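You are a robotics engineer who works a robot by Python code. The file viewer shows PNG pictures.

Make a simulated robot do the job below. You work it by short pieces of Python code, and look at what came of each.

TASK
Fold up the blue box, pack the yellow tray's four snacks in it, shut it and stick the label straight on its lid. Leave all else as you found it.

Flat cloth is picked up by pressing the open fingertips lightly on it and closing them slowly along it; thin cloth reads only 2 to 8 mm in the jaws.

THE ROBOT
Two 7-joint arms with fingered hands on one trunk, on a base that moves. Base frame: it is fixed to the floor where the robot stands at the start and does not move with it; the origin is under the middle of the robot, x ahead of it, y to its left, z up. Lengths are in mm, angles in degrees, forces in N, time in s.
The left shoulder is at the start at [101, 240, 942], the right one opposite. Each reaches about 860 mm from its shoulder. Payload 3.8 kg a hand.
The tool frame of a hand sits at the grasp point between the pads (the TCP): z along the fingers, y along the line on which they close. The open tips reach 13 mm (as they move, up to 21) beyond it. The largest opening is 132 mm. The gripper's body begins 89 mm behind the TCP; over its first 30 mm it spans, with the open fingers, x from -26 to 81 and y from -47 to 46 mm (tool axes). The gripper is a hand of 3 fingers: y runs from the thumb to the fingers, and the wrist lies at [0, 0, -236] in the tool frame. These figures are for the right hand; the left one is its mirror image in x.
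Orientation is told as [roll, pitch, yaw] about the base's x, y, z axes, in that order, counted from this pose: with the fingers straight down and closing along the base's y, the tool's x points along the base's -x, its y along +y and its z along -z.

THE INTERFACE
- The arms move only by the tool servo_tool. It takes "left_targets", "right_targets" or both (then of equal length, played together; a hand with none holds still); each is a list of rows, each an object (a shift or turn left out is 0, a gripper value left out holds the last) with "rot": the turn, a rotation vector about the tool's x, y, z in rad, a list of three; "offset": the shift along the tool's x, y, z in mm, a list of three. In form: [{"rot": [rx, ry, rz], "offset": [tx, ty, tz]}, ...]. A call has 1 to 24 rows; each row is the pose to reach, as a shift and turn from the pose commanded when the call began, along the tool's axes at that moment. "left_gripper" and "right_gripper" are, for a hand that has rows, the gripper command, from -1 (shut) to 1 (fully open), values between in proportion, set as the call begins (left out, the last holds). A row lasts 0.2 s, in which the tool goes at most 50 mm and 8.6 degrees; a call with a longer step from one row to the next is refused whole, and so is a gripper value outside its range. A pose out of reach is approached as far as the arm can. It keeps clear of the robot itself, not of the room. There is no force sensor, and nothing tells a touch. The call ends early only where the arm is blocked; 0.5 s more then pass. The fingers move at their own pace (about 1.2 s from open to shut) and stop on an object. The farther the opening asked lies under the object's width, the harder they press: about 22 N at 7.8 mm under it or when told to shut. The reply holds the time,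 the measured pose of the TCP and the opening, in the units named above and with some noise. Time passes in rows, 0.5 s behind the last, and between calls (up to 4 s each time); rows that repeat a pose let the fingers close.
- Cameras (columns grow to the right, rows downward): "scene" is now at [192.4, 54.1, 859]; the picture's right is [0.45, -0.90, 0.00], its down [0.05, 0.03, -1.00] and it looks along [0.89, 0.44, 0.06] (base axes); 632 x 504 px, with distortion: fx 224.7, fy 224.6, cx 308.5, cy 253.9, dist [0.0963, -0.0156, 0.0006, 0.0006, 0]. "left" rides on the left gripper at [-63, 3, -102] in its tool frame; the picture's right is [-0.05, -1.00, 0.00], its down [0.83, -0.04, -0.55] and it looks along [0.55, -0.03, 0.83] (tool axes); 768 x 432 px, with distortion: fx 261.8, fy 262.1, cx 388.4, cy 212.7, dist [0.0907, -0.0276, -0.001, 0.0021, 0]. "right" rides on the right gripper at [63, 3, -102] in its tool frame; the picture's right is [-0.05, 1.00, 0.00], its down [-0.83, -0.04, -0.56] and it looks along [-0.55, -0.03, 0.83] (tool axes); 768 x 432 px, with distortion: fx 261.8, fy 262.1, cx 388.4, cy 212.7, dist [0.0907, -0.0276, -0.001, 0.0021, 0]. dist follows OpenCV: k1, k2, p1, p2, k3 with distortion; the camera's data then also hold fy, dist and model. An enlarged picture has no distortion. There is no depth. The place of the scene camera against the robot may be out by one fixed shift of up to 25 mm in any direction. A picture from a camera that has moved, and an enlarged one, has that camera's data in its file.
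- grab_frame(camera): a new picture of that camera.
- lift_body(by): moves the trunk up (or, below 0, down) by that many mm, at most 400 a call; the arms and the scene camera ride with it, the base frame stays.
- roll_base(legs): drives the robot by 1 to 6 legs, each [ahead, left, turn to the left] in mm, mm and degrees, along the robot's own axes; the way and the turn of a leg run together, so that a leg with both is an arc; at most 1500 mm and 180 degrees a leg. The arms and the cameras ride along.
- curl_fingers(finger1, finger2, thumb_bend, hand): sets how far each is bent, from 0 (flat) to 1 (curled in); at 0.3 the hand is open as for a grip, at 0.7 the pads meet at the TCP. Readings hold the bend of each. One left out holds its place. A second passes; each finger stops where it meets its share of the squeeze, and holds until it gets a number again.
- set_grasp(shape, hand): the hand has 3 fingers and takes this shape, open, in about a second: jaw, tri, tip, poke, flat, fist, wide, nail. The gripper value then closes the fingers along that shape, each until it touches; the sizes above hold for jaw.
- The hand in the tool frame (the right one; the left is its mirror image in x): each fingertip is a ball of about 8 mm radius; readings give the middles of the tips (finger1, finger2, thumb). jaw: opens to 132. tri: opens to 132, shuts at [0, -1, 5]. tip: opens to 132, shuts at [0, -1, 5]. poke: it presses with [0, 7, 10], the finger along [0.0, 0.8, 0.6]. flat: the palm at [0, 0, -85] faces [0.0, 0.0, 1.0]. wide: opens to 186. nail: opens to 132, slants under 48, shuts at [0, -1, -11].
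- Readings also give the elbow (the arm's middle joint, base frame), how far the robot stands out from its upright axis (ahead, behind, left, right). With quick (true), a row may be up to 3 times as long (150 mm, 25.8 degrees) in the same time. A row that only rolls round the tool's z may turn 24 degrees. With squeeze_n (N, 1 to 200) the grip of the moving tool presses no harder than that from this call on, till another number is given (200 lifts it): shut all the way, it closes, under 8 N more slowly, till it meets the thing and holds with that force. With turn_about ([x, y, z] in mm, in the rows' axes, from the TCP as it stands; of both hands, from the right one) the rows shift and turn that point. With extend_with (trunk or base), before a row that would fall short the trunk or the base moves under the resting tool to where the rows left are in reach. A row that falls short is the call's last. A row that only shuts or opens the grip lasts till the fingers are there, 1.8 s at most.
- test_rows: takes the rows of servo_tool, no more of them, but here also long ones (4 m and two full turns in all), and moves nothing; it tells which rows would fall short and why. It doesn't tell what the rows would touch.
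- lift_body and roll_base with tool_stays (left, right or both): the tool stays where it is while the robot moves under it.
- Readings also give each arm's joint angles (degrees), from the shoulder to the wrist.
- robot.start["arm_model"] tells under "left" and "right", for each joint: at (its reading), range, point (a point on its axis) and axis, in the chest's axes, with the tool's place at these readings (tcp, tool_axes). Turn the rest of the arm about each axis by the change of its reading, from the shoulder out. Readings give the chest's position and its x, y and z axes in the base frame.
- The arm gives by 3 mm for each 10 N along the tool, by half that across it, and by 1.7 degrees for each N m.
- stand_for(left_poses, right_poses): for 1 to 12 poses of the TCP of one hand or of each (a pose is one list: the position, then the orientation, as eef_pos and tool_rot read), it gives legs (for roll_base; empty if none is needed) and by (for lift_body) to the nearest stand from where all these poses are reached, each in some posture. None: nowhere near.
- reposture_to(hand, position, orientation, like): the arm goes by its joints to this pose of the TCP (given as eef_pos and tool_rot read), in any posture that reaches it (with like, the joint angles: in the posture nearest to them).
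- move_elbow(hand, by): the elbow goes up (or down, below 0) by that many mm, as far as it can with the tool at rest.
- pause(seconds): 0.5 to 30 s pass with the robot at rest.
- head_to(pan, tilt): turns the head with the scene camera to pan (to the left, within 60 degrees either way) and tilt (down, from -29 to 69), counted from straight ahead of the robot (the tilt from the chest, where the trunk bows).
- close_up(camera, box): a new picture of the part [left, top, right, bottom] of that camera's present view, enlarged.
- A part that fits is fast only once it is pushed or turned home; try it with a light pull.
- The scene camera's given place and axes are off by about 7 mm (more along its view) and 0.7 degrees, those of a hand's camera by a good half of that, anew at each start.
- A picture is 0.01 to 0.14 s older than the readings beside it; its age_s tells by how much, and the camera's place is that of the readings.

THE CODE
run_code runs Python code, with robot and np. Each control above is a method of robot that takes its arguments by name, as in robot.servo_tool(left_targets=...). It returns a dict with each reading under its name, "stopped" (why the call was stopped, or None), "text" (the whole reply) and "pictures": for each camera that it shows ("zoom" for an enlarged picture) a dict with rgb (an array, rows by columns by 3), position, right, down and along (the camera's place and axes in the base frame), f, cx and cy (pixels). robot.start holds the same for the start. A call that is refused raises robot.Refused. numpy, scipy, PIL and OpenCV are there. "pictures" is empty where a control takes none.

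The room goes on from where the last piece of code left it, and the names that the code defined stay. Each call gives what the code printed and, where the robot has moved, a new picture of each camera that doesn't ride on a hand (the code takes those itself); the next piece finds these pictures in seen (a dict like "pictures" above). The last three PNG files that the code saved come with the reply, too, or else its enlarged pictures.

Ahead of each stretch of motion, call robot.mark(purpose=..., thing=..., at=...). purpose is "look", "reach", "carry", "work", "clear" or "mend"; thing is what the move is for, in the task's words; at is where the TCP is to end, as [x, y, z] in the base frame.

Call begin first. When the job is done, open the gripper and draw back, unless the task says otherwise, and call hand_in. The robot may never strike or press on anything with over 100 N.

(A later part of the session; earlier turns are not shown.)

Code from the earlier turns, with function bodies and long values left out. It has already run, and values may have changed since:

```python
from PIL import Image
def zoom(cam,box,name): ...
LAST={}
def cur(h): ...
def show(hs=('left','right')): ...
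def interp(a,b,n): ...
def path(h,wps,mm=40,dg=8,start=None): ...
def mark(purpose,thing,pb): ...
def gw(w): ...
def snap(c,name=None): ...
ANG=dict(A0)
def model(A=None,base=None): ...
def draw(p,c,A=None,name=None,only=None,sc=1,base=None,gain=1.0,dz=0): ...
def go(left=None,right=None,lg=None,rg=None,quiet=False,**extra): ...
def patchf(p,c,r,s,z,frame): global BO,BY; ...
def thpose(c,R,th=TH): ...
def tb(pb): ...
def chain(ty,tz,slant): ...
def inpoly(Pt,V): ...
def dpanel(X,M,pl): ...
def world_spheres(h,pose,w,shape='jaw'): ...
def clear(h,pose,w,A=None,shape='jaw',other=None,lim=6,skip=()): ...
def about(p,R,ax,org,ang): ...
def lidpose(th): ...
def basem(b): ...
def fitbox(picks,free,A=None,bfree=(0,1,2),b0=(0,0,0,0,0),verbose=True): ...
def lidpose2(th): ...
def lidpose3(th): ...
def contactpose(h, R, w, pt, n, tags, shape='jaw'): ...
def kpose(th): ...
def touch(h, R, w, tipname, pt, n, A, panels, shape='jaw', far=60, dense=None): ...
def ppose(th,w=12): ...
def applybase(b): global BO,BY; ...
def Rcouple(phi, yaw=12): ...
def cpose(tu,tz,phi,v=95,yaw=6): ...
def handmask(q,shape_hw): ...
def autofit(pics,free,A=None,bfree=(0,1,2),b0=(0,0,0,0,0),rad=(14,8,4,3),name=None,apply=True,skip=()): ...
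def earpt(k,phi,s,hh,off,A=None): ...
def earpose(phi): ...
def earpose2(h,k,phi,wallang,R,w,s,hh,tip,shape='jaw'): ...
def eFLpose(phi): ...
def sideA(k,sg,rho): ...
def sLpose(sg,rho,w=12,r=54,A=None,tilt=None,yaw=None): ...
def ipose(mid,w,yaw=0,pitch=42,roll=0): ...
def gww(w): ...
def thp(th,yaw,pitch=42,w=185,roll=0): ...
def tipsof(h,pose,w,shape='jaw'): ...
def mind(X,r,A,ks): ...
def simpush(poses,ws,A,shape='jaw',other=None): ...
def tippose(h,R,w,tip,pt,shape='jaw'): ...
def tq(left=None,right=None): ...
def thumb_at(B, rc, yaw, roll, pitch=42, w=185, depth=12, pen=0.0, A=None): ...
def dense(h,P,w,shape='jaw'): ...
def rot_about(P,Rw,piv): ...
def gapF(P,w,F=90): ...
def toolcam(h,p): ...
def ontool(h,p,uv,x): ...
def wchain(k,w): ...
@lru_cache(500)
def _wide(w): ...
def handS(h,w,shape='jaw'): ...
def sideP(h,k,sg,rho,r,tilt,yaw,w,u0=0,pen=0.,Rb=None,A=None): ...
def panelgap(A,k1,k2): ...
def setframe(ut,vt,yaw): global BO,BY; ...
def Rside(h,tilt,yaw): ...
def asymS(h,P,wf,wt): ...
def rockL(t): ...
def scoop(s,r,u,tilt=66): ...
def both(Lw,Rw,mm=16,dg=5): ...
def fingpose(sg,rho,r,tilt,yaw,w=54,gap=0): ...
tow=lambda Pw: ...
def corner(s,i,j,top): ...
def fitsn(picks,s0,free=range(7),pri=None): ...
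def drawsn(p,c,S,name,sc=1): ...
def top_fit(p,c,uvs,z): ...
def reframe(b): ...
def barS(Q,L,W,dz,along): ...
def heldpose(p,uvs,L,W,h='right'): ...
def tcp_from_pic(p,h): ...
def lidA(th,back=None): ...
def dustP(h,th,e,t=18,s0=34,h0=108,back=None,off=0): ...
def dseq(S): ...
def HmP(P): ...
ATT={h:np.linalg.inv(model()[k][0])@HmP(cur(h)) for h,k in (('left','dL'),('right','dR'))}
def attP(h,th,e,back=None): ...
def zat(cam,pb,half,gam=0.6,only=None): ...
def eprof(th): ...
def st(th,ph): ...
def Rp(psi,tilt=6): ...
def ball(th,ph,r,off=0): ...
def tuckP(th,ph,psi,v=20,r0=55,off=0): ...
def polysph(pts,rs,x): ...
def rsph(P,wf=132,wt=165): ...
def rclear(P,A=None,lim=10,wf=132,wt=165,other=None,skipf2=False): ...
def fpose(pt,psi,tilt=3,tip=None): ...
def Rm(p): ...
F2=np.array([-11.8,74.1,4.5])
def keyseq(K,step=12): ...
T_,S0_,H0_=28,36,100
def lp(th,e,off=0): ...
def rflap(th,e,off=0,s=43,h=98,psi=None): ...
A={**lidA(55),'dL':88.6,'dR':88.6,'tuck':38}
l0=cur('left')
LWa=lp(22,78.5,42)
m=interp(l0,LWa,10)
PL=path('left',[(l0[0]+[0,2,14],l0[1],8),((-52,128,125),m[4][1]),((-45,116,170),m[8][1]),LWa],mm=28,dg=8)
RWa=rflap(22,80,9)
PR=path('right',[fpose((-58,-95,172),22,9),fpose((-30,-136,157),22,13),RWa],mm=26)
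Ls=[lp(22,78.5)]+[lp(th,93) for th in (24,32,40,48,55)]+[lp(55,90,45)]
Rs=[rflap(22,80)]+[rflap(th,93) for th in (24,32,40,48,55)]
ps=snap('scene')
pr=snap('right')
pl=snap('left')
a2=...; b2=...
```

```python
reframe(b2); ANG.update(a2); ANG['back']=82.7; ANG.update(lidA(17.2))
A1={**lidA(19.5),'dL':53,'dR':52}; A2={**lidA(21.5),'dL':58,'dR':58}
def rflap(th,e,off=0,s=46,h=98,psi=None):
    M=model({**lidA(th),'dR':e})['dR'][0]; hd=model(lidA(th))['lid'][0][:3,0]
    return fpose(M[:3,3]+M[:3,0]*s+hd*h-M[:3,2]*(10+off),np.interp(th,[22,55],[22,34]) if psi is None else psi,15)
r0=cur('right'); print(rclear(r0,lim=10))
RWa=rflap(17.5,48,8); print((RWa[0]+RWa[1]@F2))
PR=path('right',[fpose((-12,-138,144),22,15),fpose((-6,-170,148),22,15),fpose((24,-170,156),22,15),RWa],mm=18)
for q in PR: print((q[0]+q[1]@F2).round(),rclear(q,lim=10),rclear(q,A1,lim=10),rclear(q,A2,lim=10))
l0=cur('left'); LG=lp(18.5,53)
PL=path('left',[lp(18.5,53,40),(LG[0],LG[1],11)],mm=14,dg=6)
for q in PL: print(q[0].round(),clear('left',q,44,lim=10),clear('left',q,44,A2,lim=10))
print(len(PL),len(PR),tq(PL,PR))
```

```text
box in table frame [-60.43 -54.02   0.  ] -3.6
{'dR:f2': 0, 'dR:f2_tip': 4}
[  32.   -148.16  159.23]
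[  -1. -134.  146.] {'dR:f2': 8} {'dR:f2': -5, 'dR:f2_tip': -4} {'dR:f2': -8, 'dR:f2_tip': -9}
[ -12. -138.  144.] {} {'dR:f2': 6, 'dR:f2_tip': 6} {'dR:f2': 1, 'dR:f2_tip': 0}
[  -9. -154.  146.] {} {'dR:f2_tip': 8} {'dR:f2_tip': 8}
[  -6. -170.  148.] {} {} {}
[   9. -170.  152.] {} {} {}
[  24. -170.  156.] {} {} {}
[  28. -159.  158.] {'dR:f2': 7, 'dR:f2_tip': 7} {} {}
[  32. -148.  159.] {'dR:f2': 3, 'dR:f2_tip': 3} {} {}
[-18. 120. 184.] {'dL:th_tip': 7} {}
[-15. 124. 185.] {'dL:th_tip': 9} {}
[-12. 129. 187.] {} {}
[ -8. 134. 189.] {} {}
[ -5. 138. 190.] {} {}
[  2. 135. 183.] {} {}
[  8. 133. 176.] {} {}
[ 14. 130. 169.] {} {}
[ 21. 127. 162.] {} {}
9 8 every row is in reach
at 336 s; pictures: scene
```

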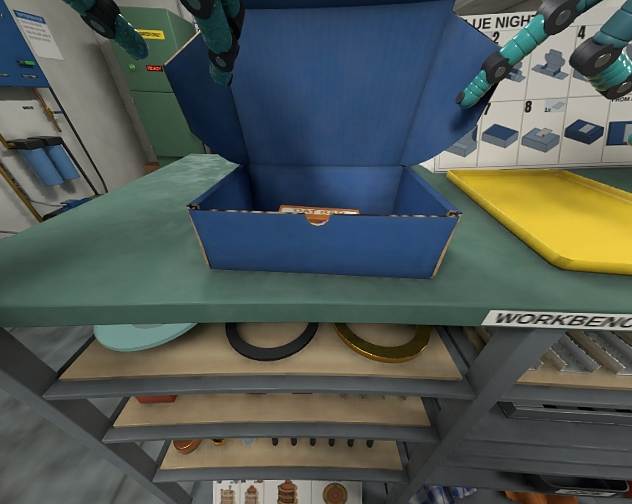

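```python
PR=path('right',[fpose((-19,-139,142),22,15),fpose((-10,-170,147),22,15),fpose((24,-172,156),22,15),RWa],mm=18)
mark('mend','dust flaps of the lid',LG[0])
go(PL,PR,lg=gw(50),quiet=True)
ps=snap('scene'); pr=snap('right'); pl=snap('left')
a2,b2=autofit([(ps,'scene'),(pl,'left'),(pr,'right')],['back','lid','dL','dR','front','tuck'],A=A1,apply=False,rad=(10,6,4,3))
print('theta',a2['back']+a2['lid']-90); show()
draw(ps,'scene',a2,name='scene',sc=2,base=basem(b2),gain=1.3); draw(pr,'right',a2,name='right',sc=1.5,base=basem(b2),gain=1.3); draw(pl,'left',a2,name='left',sc=1.5,base=basem(b2),gain=1.3)
```

```text
{'back': 81.3, 'lid': 26.5, 'dL': 52.5, 'dR': 35.5, 'front': 84.9, 'tuck': 28.7} base [0.65 0.54 0.1  0.   0.  ] n 363 median res 0.73
theta 17.72454991231345
left meas [ 20.67 126.58 160.3 ] err [ 0.07 -0.41 -1.21] rot err [ 0.07  0.05 -0.05] w 50.4 bend [0.55, 0.55, 0.54] q [ 57.  49. -30. 120.  52. -83. -71.]
    tips [[-1.0, 105.9, 142.9], [11.3, 92.2, 158.7], [42.6, 152.9, 163.1]]
right meas [  27.45 -220.83  140.3 ] err [ 0.84  0.06 -0.75] rot err [-0.09  0.2   0.17] w 63.6 bend [1.0, 0.3, 0.25] q [ 70.  74. -50. 111.  83. -73. -36.]
    tips [[2.5, -254.0, 169.8], [32.2, -148.1, 158.4], [35.6, -306.3, 120.6]]
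at 339 s; pictures: scene, scene.png, right.png, left.png
```

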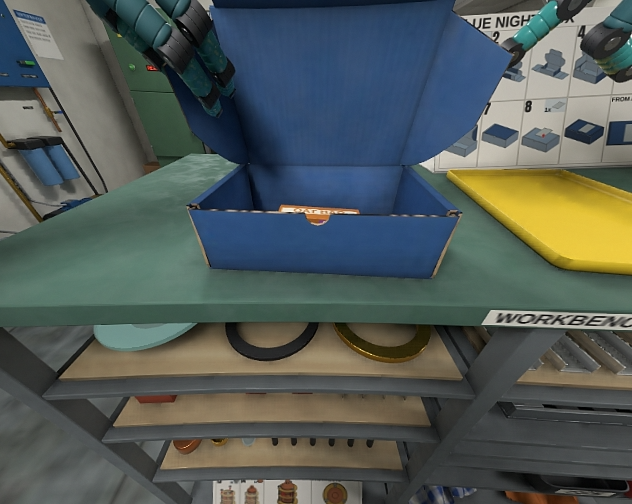

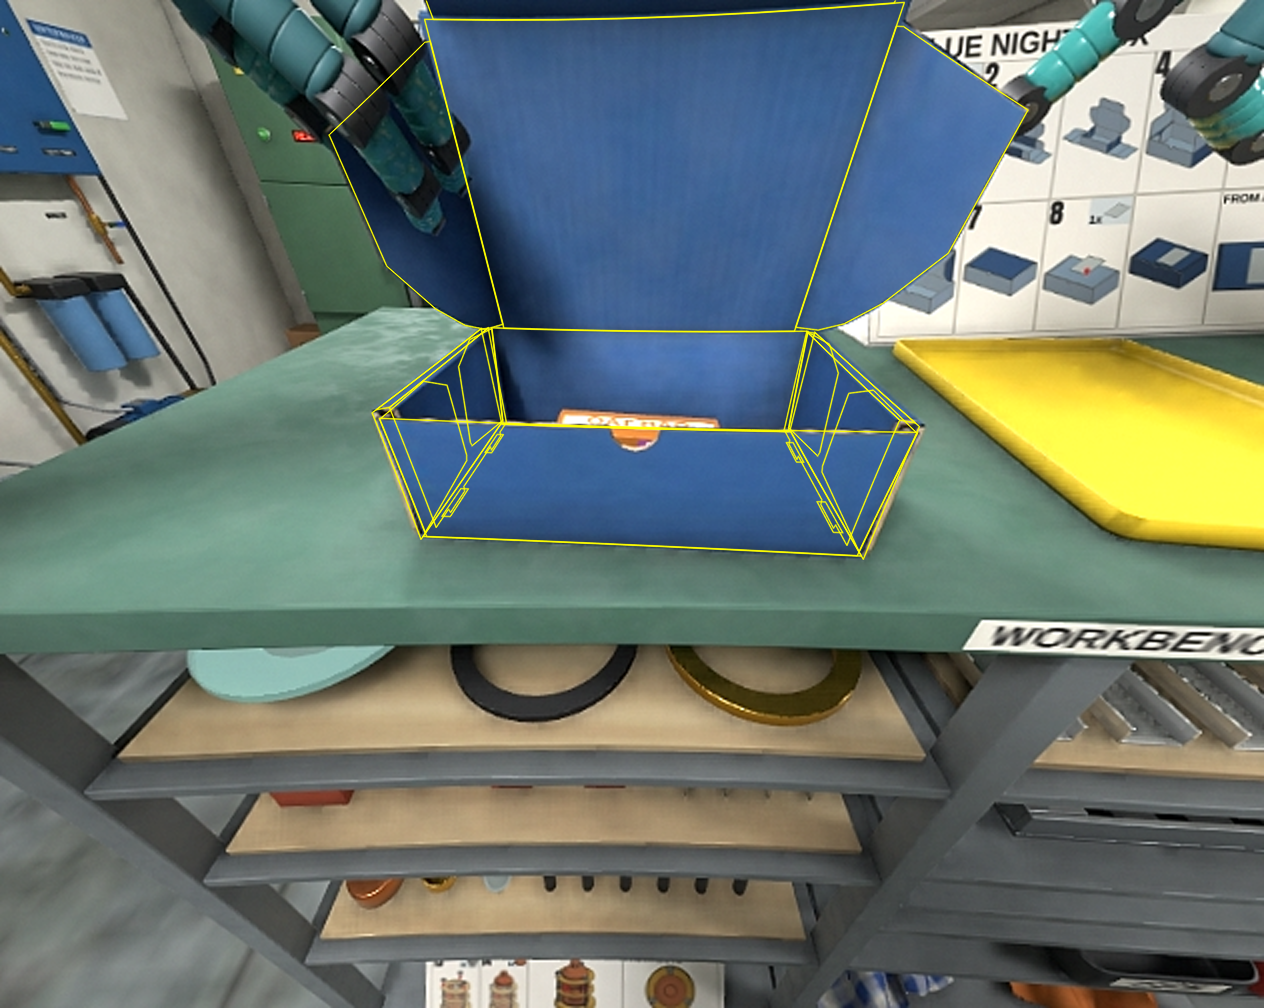

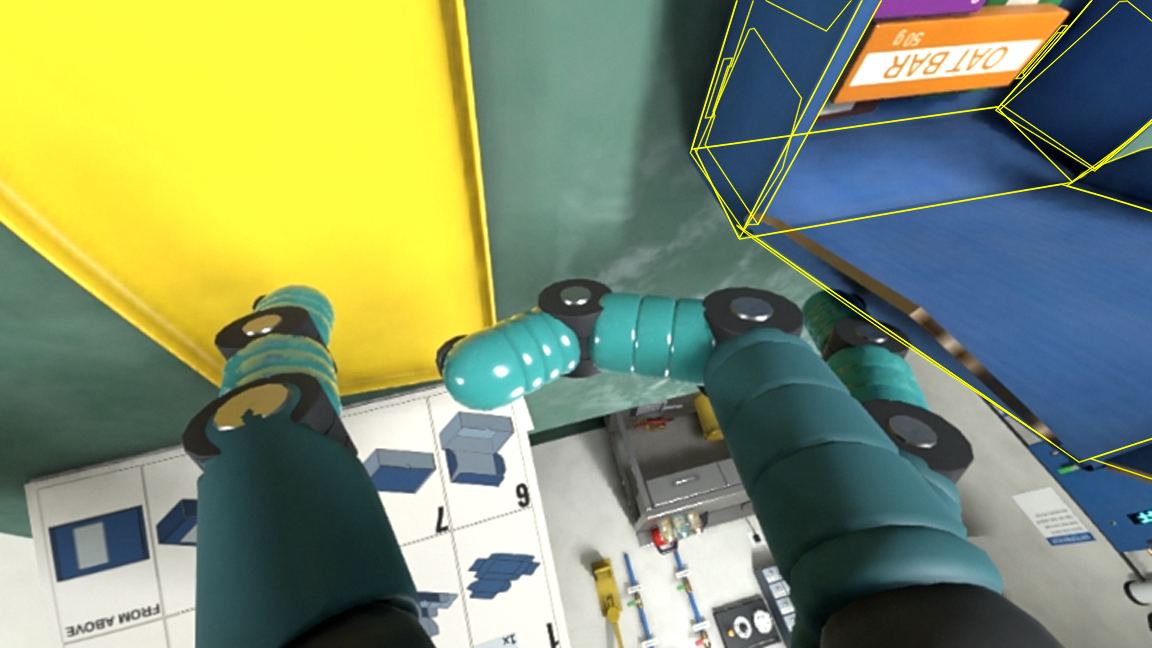

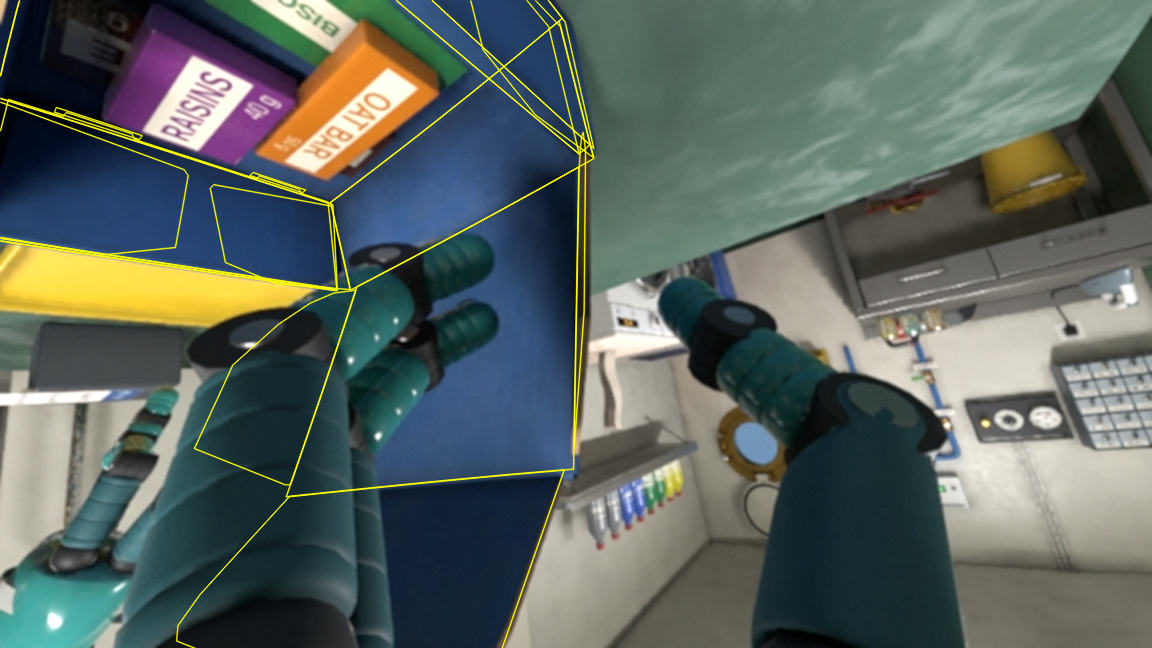

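```python
ANG.update(lidA(17.6)); ANG['dL']=52.5; ANG['dR']=42; ANG['tuck']=31
ATT['left']=np.linalg.inv(model()['dL'][0])@HmP(cur('left')); print(ATT['left'])
ATT['left'][2,3]=0
K=[(17.6,52.5,43),(14,57,50),(11,63,57),(9,70,65),(8,77,73),(8,84,81),(8.5,90,88),(10,94,93),(14,95,95),(19,95,96),(24,95,96),(29,95,96),(34,95,96),(39,95,96),(44,95,95),(48,94,95),(52,94,94),(55,93,94)]
L=[attP('left',t,eL) for t,eL,eR in K]; R=[rflap(t,eR,off=-0.5) for t,eL,eR in K]
for (t,eL,eR),l,r in zip(K,L,R):
    A={**lidA(t),'dL':eL,'dR':eR}; print(t,l[0].round(),clear('left',l,2,A,skip=('dL',),lim=8),(r[0]+r[1]@F2).round(),rclear(r,A,lim=6))
s=tq(L,R); print(s); assert 'every row' in s
mark('mend','dust flaps and lid',L[-1][0])
go(left=[L[0]]*5,lg=-1)
assert LAST['left_grip_width']<3
go(L[1:],R[1:])
ANG.update(lidA(55)); ANG['dL']=93; ANG['dR']=94
ps=snap('scene'); pr=snap('right'); pl=snap('left')
draw(ps,'scene',name='scene',sc=2,gain=1.8); draw(pr,'right',name='right',sc=1.5,gain=1.3); draw(pl,'left',name='left',sc=1.5,gain=1.6)
```

```text
[[  -0.88   -0.01   -0.48   39.5 ]
 [  -0.48    0.01    0.88 -103.66]
 [  -0.      1.     -0.01    1.33]
 [   0.      0.      0.      1.  ]]
17.6 [ 21. 128. 162.] {} [  30. -144.  158.] {'dR:f2': 1, 'dR:f2_tip': 0}
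14 [ 25. 126. 165.] {} [  31. -141.  160.] {'dR:f2': 0, 'dR:f2_tip': 0}
11 [ 28. 122. 167.] {} [  31. -137.  162.] {'dR:f2': 0, 'dR:f2_tip': 0}
9 [ 30. 118. 169.] {} [  30. -132.  163.] {'dR:f2': 1, 'dR:f2_tip': 0}
8 [ 30. 113. 170.] {} [  28. -127.  164.] {'dR:f2': 1, 'dR:f2_tip': 0}
8 [ 29. 108. 170.] {} [  25. -121.  163.] {'dR:f2': 2, 'dR:f2_tip': 0}
8.5 [ 28. 104. 169.] {} [  23. -115.  163.] {'dR:f2': 3, 'dR:f2_tip': 0}
10 [ 26. 101. 168.] {} [  20. -111.  161.] {'dR:f2': 3, 'dR:f2_tip': 0}
14 [ 19. 101. 163.] {} [  14. -109.  156.] {'dR:f2': 3, 'dR:f2_tip': 0}
19 [ 12. 101. 158.] {} [   6. -109.  150.] {'dR:f2': 3, 'dR:f2_tip': 0}
24 [  4. 101. 151.] {} [   0. -109.  143.] {'dR:f2': 3, 'dR:f2_tip': 0}
29 [ -2. 101. 144.] {} [  -6. -109.  135.] {'dR:f2': 3, 'dR:f2_tip': 0}
34 [ -8. 101. 136.] {} [ -11. -109.  128.] {'dR:f2': 3, 'dR:f2_tip': 0}
39 [-13. 101. 128.] {} [ -15. -109.  119.] {'dR:f2': 2, 'dR:f2_tip': 0}
44 [-18. 101. 120.] {} [ -19. -109.  111.] {'dR:f2': 2, 'dR:f2_tip': 0}
48 [-21. 101. 112.] {} [ -21. -109.  103.] {'dR:f2': 2, 'dR:f2_tip': 0}
52 [-23. 101. 105.] {} [ -23. -110.   96.] {'dR:f2': 2, 'dR:f2_tip': 0}
55 [-25. 102. 100.] {} [ -24. -110.   90.] {'dR:f2': 2, 'dR:f2_tip': 0}
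every row is in reach
left meas [ 21.48 128.74 161.4 ] err [ 0.1   0.69 -0.35] rot err [ 0.02  0.11 -0.12] w 17.6 bend [0.66, 0.66, 0.63] q [ 57.  50. -30. 119.  52. -83. -71.]
    tips [[10.6, 122.5, 146.9], [22.6, 110.3, 162.4], [34.9, 142.9, 162.1]]
Traceback (most recent call last):
  File "code218", line 11, in <module>
    assert LAST['left_grip_width']<3
           ^^^^^^^^^^^^^^^^^^^^^^^^^
AssertionError
at 340 s; pictures: scene
```

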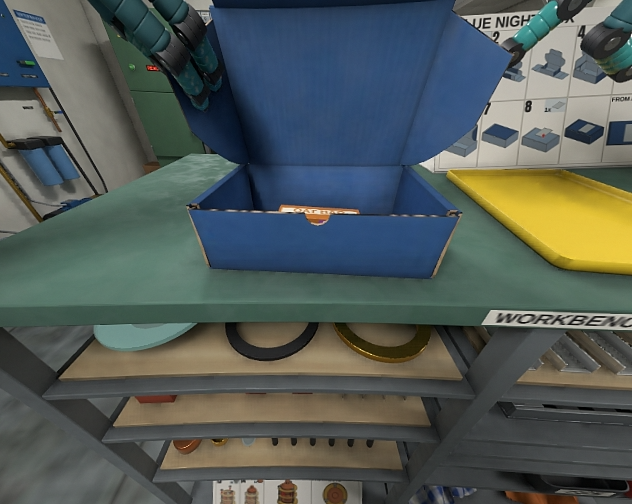

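```python
go(left=[L[0]]*4)
pl=snap('left')
```

```text
left meas [ 21.6  128.66 161.1 ] err [ 0.23  0.62 -0.65] rot err [ 0.02  0.11 -0.12] w 0.1 bend [0.72, 0.71, 0.69] q [ 57.  49. -30. 119.  52. -83. -71.]
    tips [[15.3, 129.6, 148.1], [27.9, 116.8, 164.5], [29.6, 135.3, 160.0]]
at 342 s; pictures: scene, left.png
```

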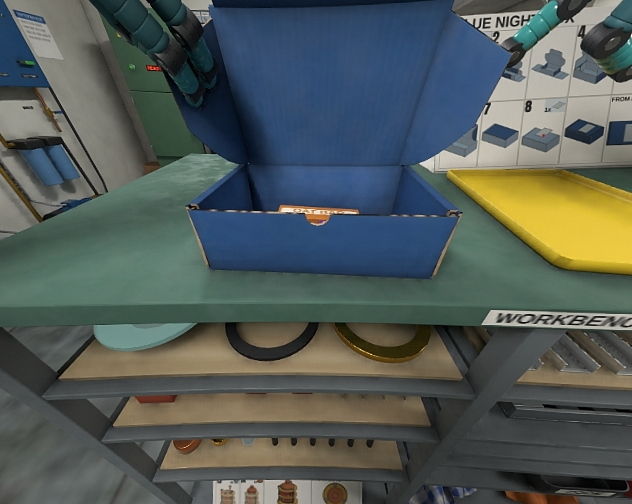

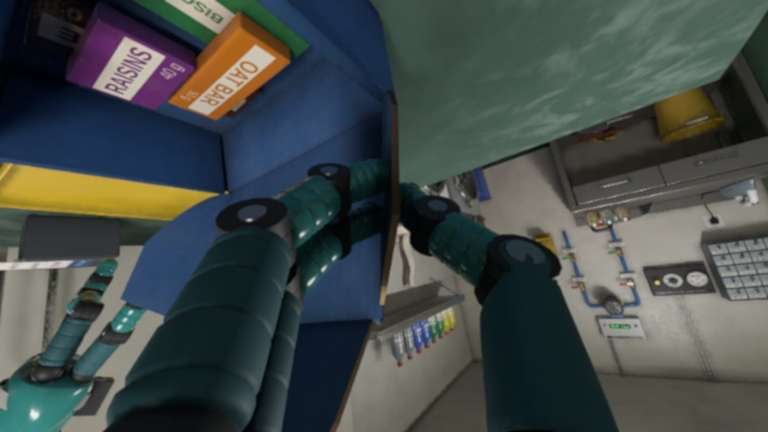

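```python
T3=np.array(LAST['left_fingertips']); yc=(T3[:2,1].mean()+T3[2,1])/2; print(T3,yc)
ATT['left'][2,3]=-yc
L=[attP('left',t,eL) for t,eL,eR in K]
mark('mend','dust flaps and lid',L[-1][0])
go(L[1:],R[1:])
ANG.update(lidA(55)); ANG['dL']=93; ANG['dR']=94
ps=snap('scene'); pr=snap('right'); pl=snap('left')
draw(ps,'scene',name='scene',sc=2,gain=1.8); draw(pr,'right',name='right',sc=1.5,gain=1.3); draw(pl,'left',name='left',sc=1.5,gain=1.6)
```

```text
[[-12.4   5.3   5.1]
 [ 11.8   5.2   4.9]
 [ -0.1  -9.7   4. ]] -2.2249999999999996
left meas [-26.31  98.56 100.5 ] err [-1.42 -1.15  0.84] rot err [-0.04 -0.29 -0.1 ] w 0.1 bend [0.72, 0.72, 0.69] q [ 52.  42. -76. 129. -32. -93.   1.]
    tips [[-22.3, 92.8, 87.9], [-20.0, 95.5, 112.5], [-22.7, 108.4, 99.5]]
right meas [ -25.78 -183.56   71.7 ] err [ 0.1  -0.55  0.1 ] rot err [-0.17  0.1   0.19] w 63.6 bend [1.0, 0.33, 0.25] q [ 58.  73. -54. 132.  52. -66. -14.]
    tips [[-56.3, -216.7, 95.4], [-22.1, -115.9, 87.4], [-13.6, -269.1, 54.2]]
at 346 s; pictures: scene, scene.png, right.png, left.png
```

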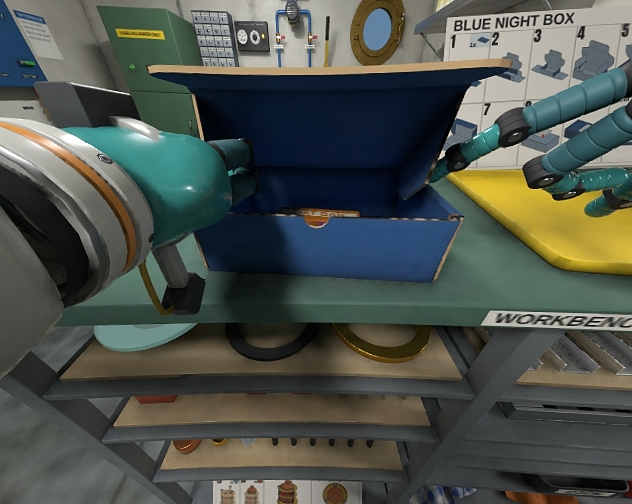

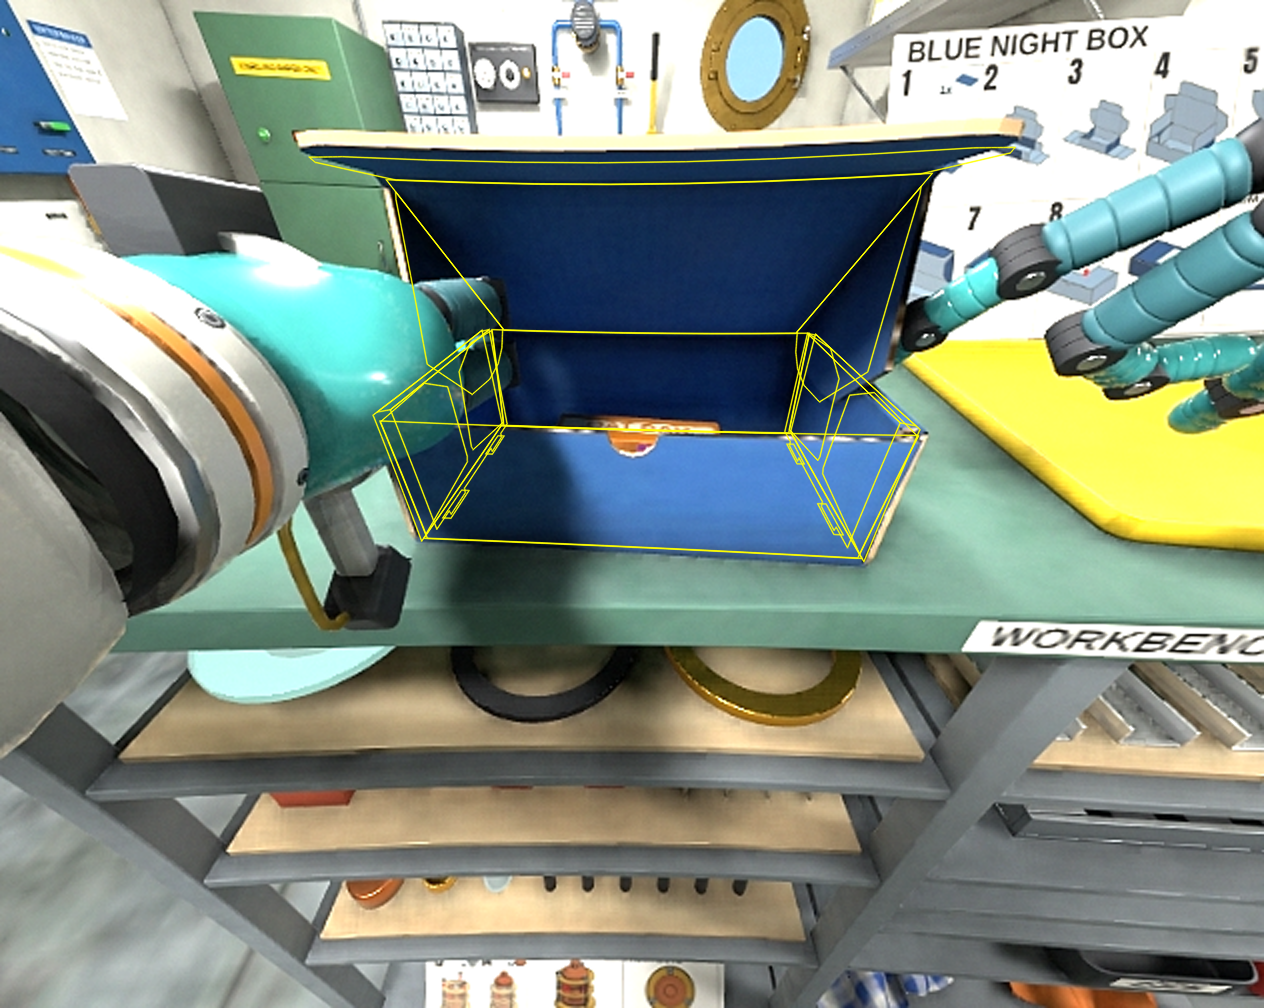

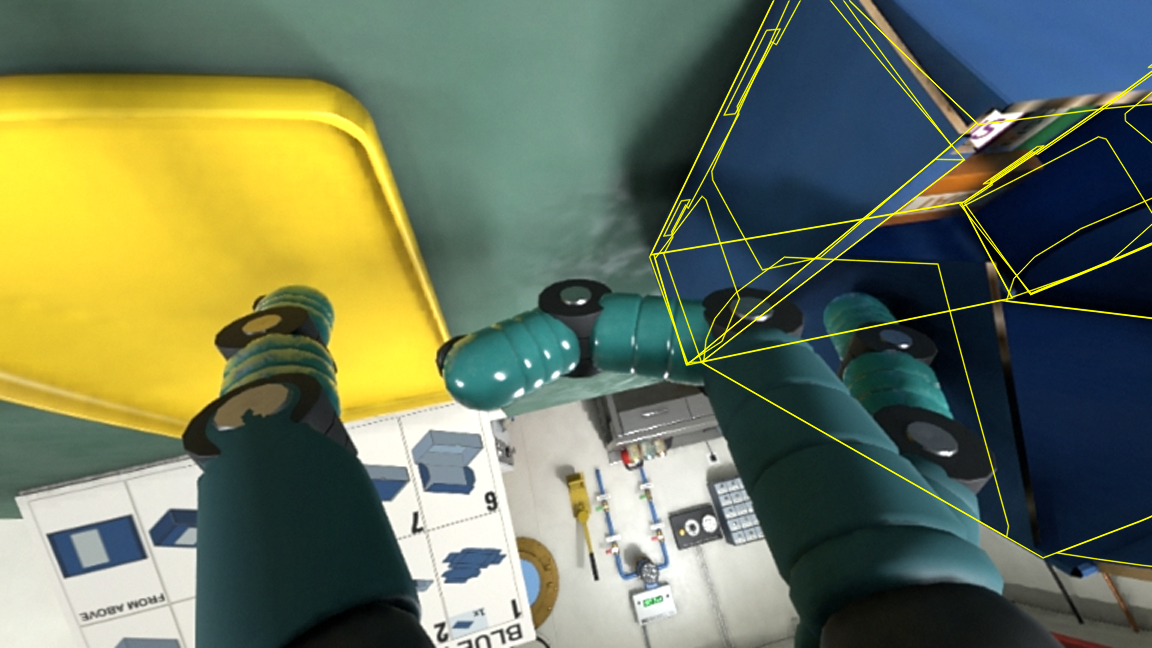

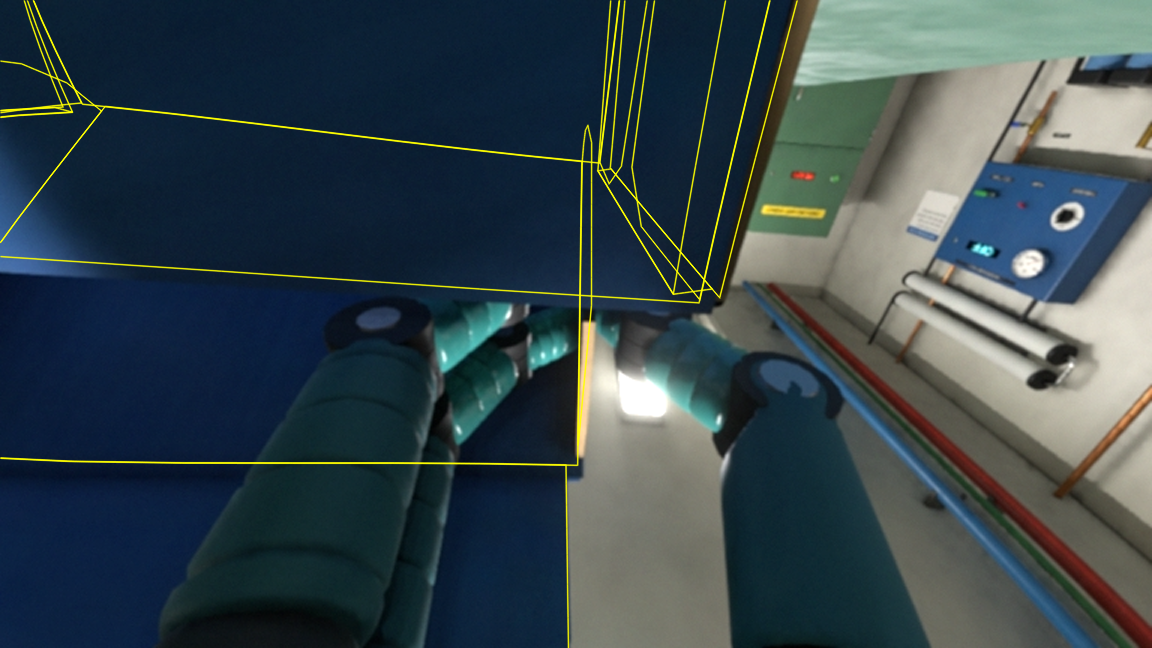

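```python
a2,b2=autofit([(ps,'scene'),(pl,'left'),(pr,'right')],['back','lid','dL','dR','front','tuck'],A={**lidA(53),'dL':92,'dR':89},b0=(-3,0,0,0,0),apply=False,rad=(8,4,3))
print('theta',a2['back']+a2['lid']-90)
z=zoom('scene',[170,90,490,300],'z1')
Image.fromarray(np.clip((z['rgb']/255.)**0.5*255*1.1,0,255).astype(np.uint8)).resize((1264,int(1264*z['rgb'].shape[0]/z['rgb'].shape[1]))).save('z1.png')
draw(ps,'scene',a2,name='scene',sc=2,base=basem(b2),gain=1.8); draw(pr,'right',a2,name='right',sc=1.5,base=basem(b2),gain=1.8)
```

```text
{'back': 86.1, 'lid': 57.6, 'dL': 98.3, 'dR': 90.6, 'front': 86.8, 'tuck': 32.1} base [-3.7  -0.26 -0.81  0.    0.  ] n 206 median res 0.67
theta 53.70775639564994
at 346 s; pictures: z1.png, scene.png, right.png
```

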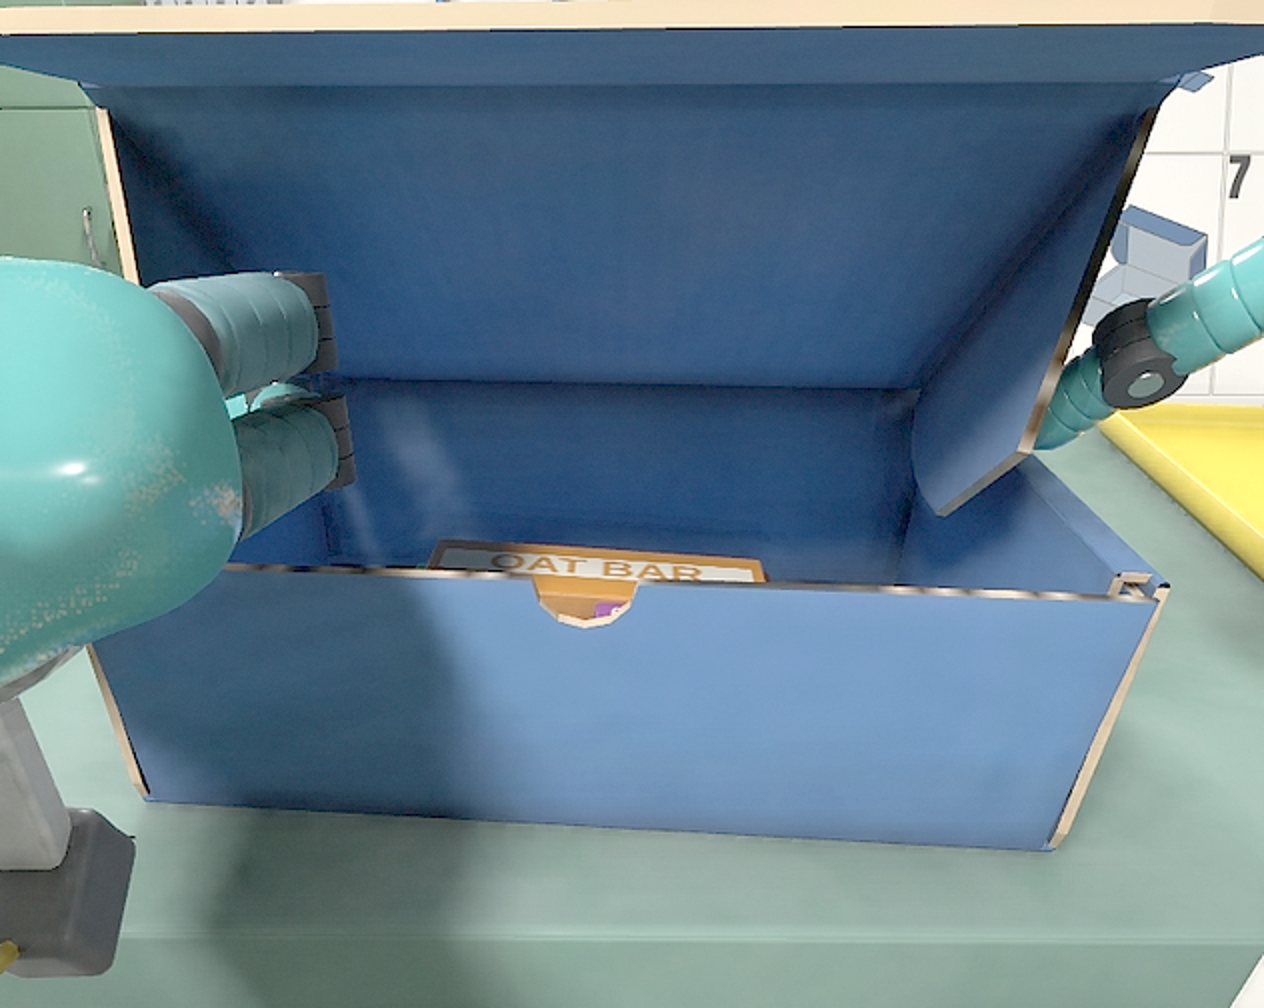

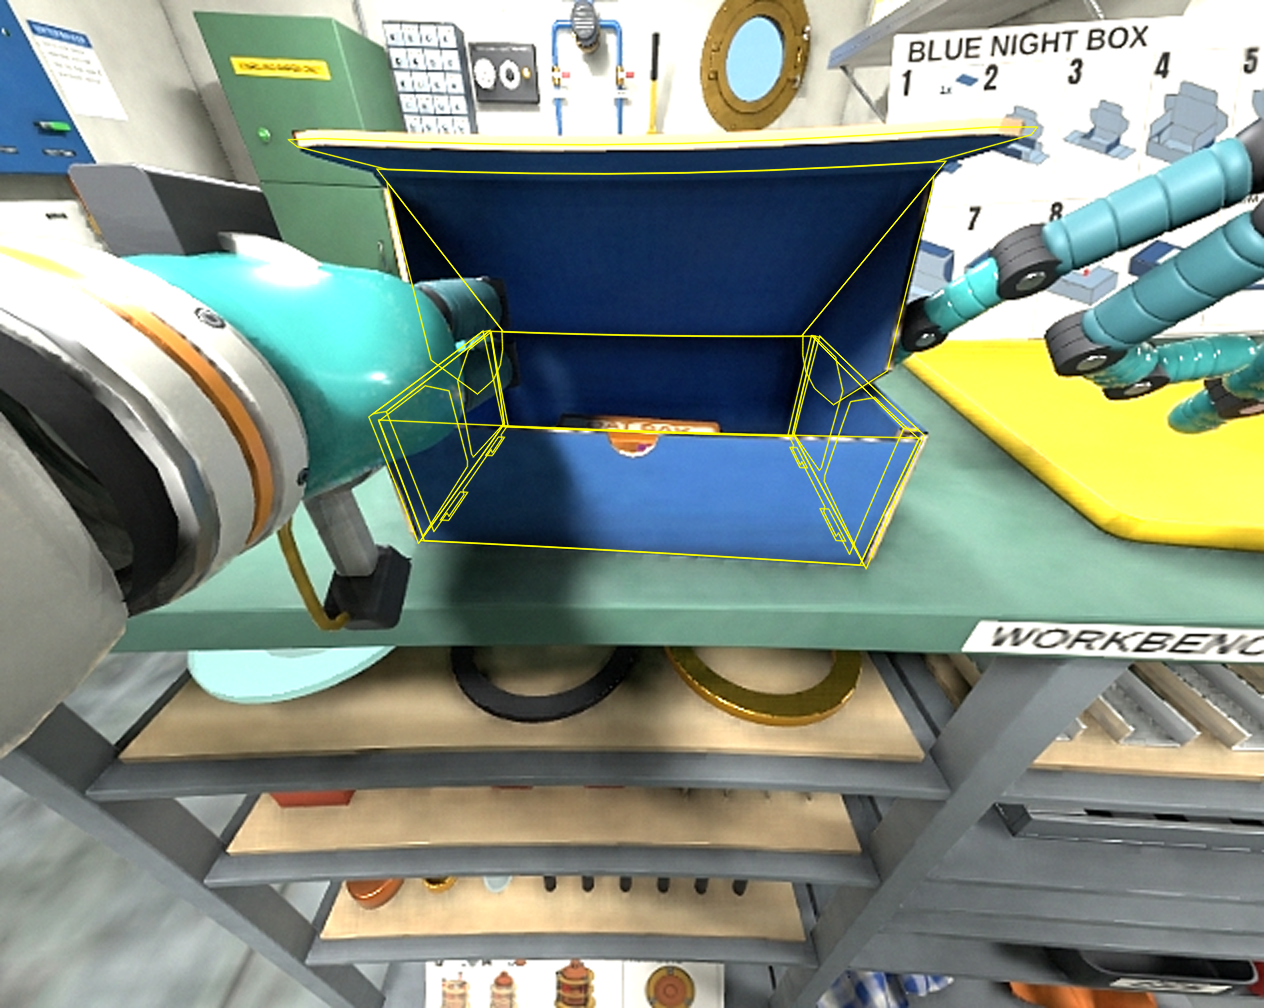

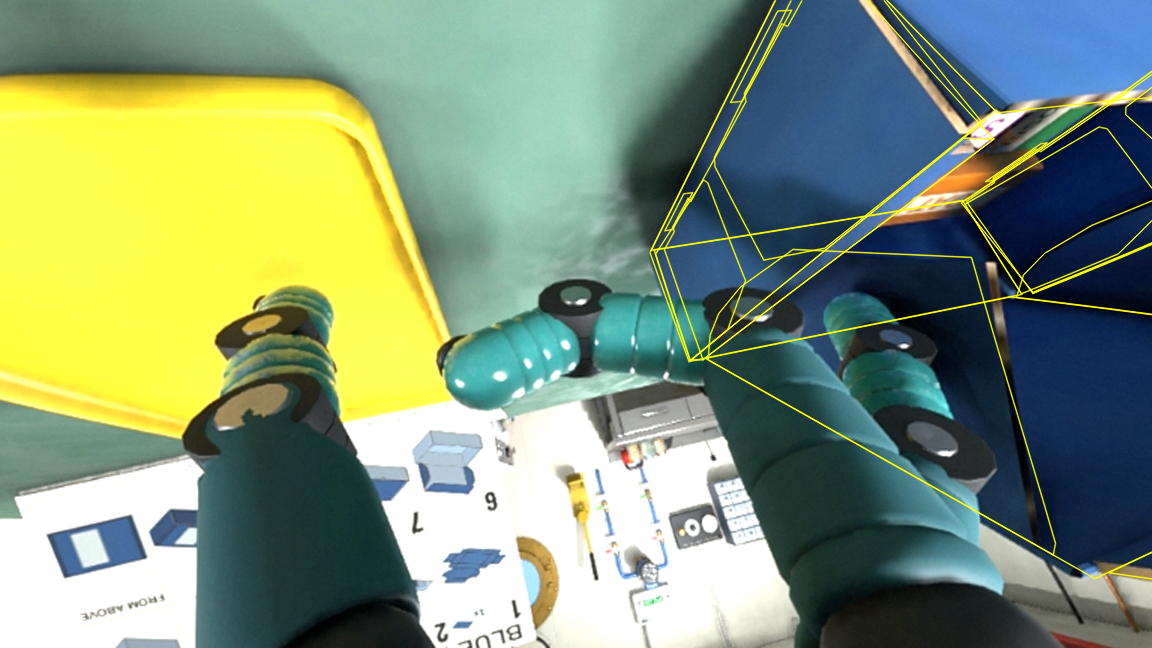

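```python
reframe(b2); ANG.update(a2); ANG['back']=84.0; ANG.update(lidA(54)); ANG['dR']=88.6; ANG['front']=85.5
def ball(th,ph,r,off=0):
    M=model({**lidA(th),'tuck':ph})['tuck'][0]; return M[:3,3]+M[:3,0]*r-M[:3,2]*(9.5+off)
def tkP(th,ph,r,psi,v=28,off=0):
    B=ball(th,ph,r,off); B[1]=v; return fpose(B,psi)
r0=cur('right'); HV=tkP(54,32,55,22,off=11)
PR=path('right',[fpose((-28,-126,115),32,14),fpose((-50,-124,176),28,9),fpose((-70,-70,188),25,5),HV],mm=34)
oth=world_spheres('left',cur('left'),2,'jaw')
for q in PR: print((q[0]+q[1]@F2).round(),rclear(q,lim=10,other=oth))
TP=[tkP(54,38,55,22),tkP(54,55,53,26),tkP(54,75,50,31),tkP(55,100,47,36),tkP(68,102,46,40)]
s=tq(right=PR+TP); print(s); assert 'every row' in s
mark('reach','tuck flap of the lid',HV[0])
go(right=PR)
ps=snap('scene'); pr=snap('right'); pl=snap('left')
a2,b2=autofit([(ps,'scene'),(pl,'left'),(pr,'right')],['back','lid','dL','dR','front','tuck'],apply=False,rad=(8,4,3))
print('theta',a2['back']+a2['lid']-90)
draw(ps,'scene',a2,name='scene',sc=2,base=basem(b2),gain=1.6); draw(pr,'right',a2,name='right',sc=1.5,base=basem(b2),gain=1.2); draw(pl,'left',a2,name='left',sc=1.5,base=basem(b2),gain=1.8)
```

```text
box in table frame [-64.14 -54.05   0.  ] -4.4
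[ -28. -126.  115.] {}
[ -35. -125.  135.] {}
[ -43. -125.  156.] {}
[ -50. -124.  176.] {}
[-60. -97. 182.] {}
[-70. -70. 188.] {}
[-77. -37. 186.] {}
[-83.  -5. 184.] {}
[-90.  28. 182.] {}
every row is in reach
right meas [-100.18  -46.52  177.8 ] err [ 1.17 -0.28 -0.77] rot err [-0.09 -0.3  -0.23] w 63.6 bend [1.0, 0.25, 0.25] q [ 96.  45. -62. 125.  79. -99.  13.]
    tips [[-127.9, -71.1, 212.7], [-88.6, 32.5, 182.1], [-99.3, -134.6, 175.1]]
{'back': 83.3, 'lid': 61.1, 'dL': 88.8, 'dR': 88.7, 'front': 87.0, 'tuck': 30.9} base [ 0.41 -1.25 -0.02  0.    0.  ] n 272 median res 0.57
theta 54.35832935595769
at 348 s; pictures: scene, scene.png, right.png, left.png
```

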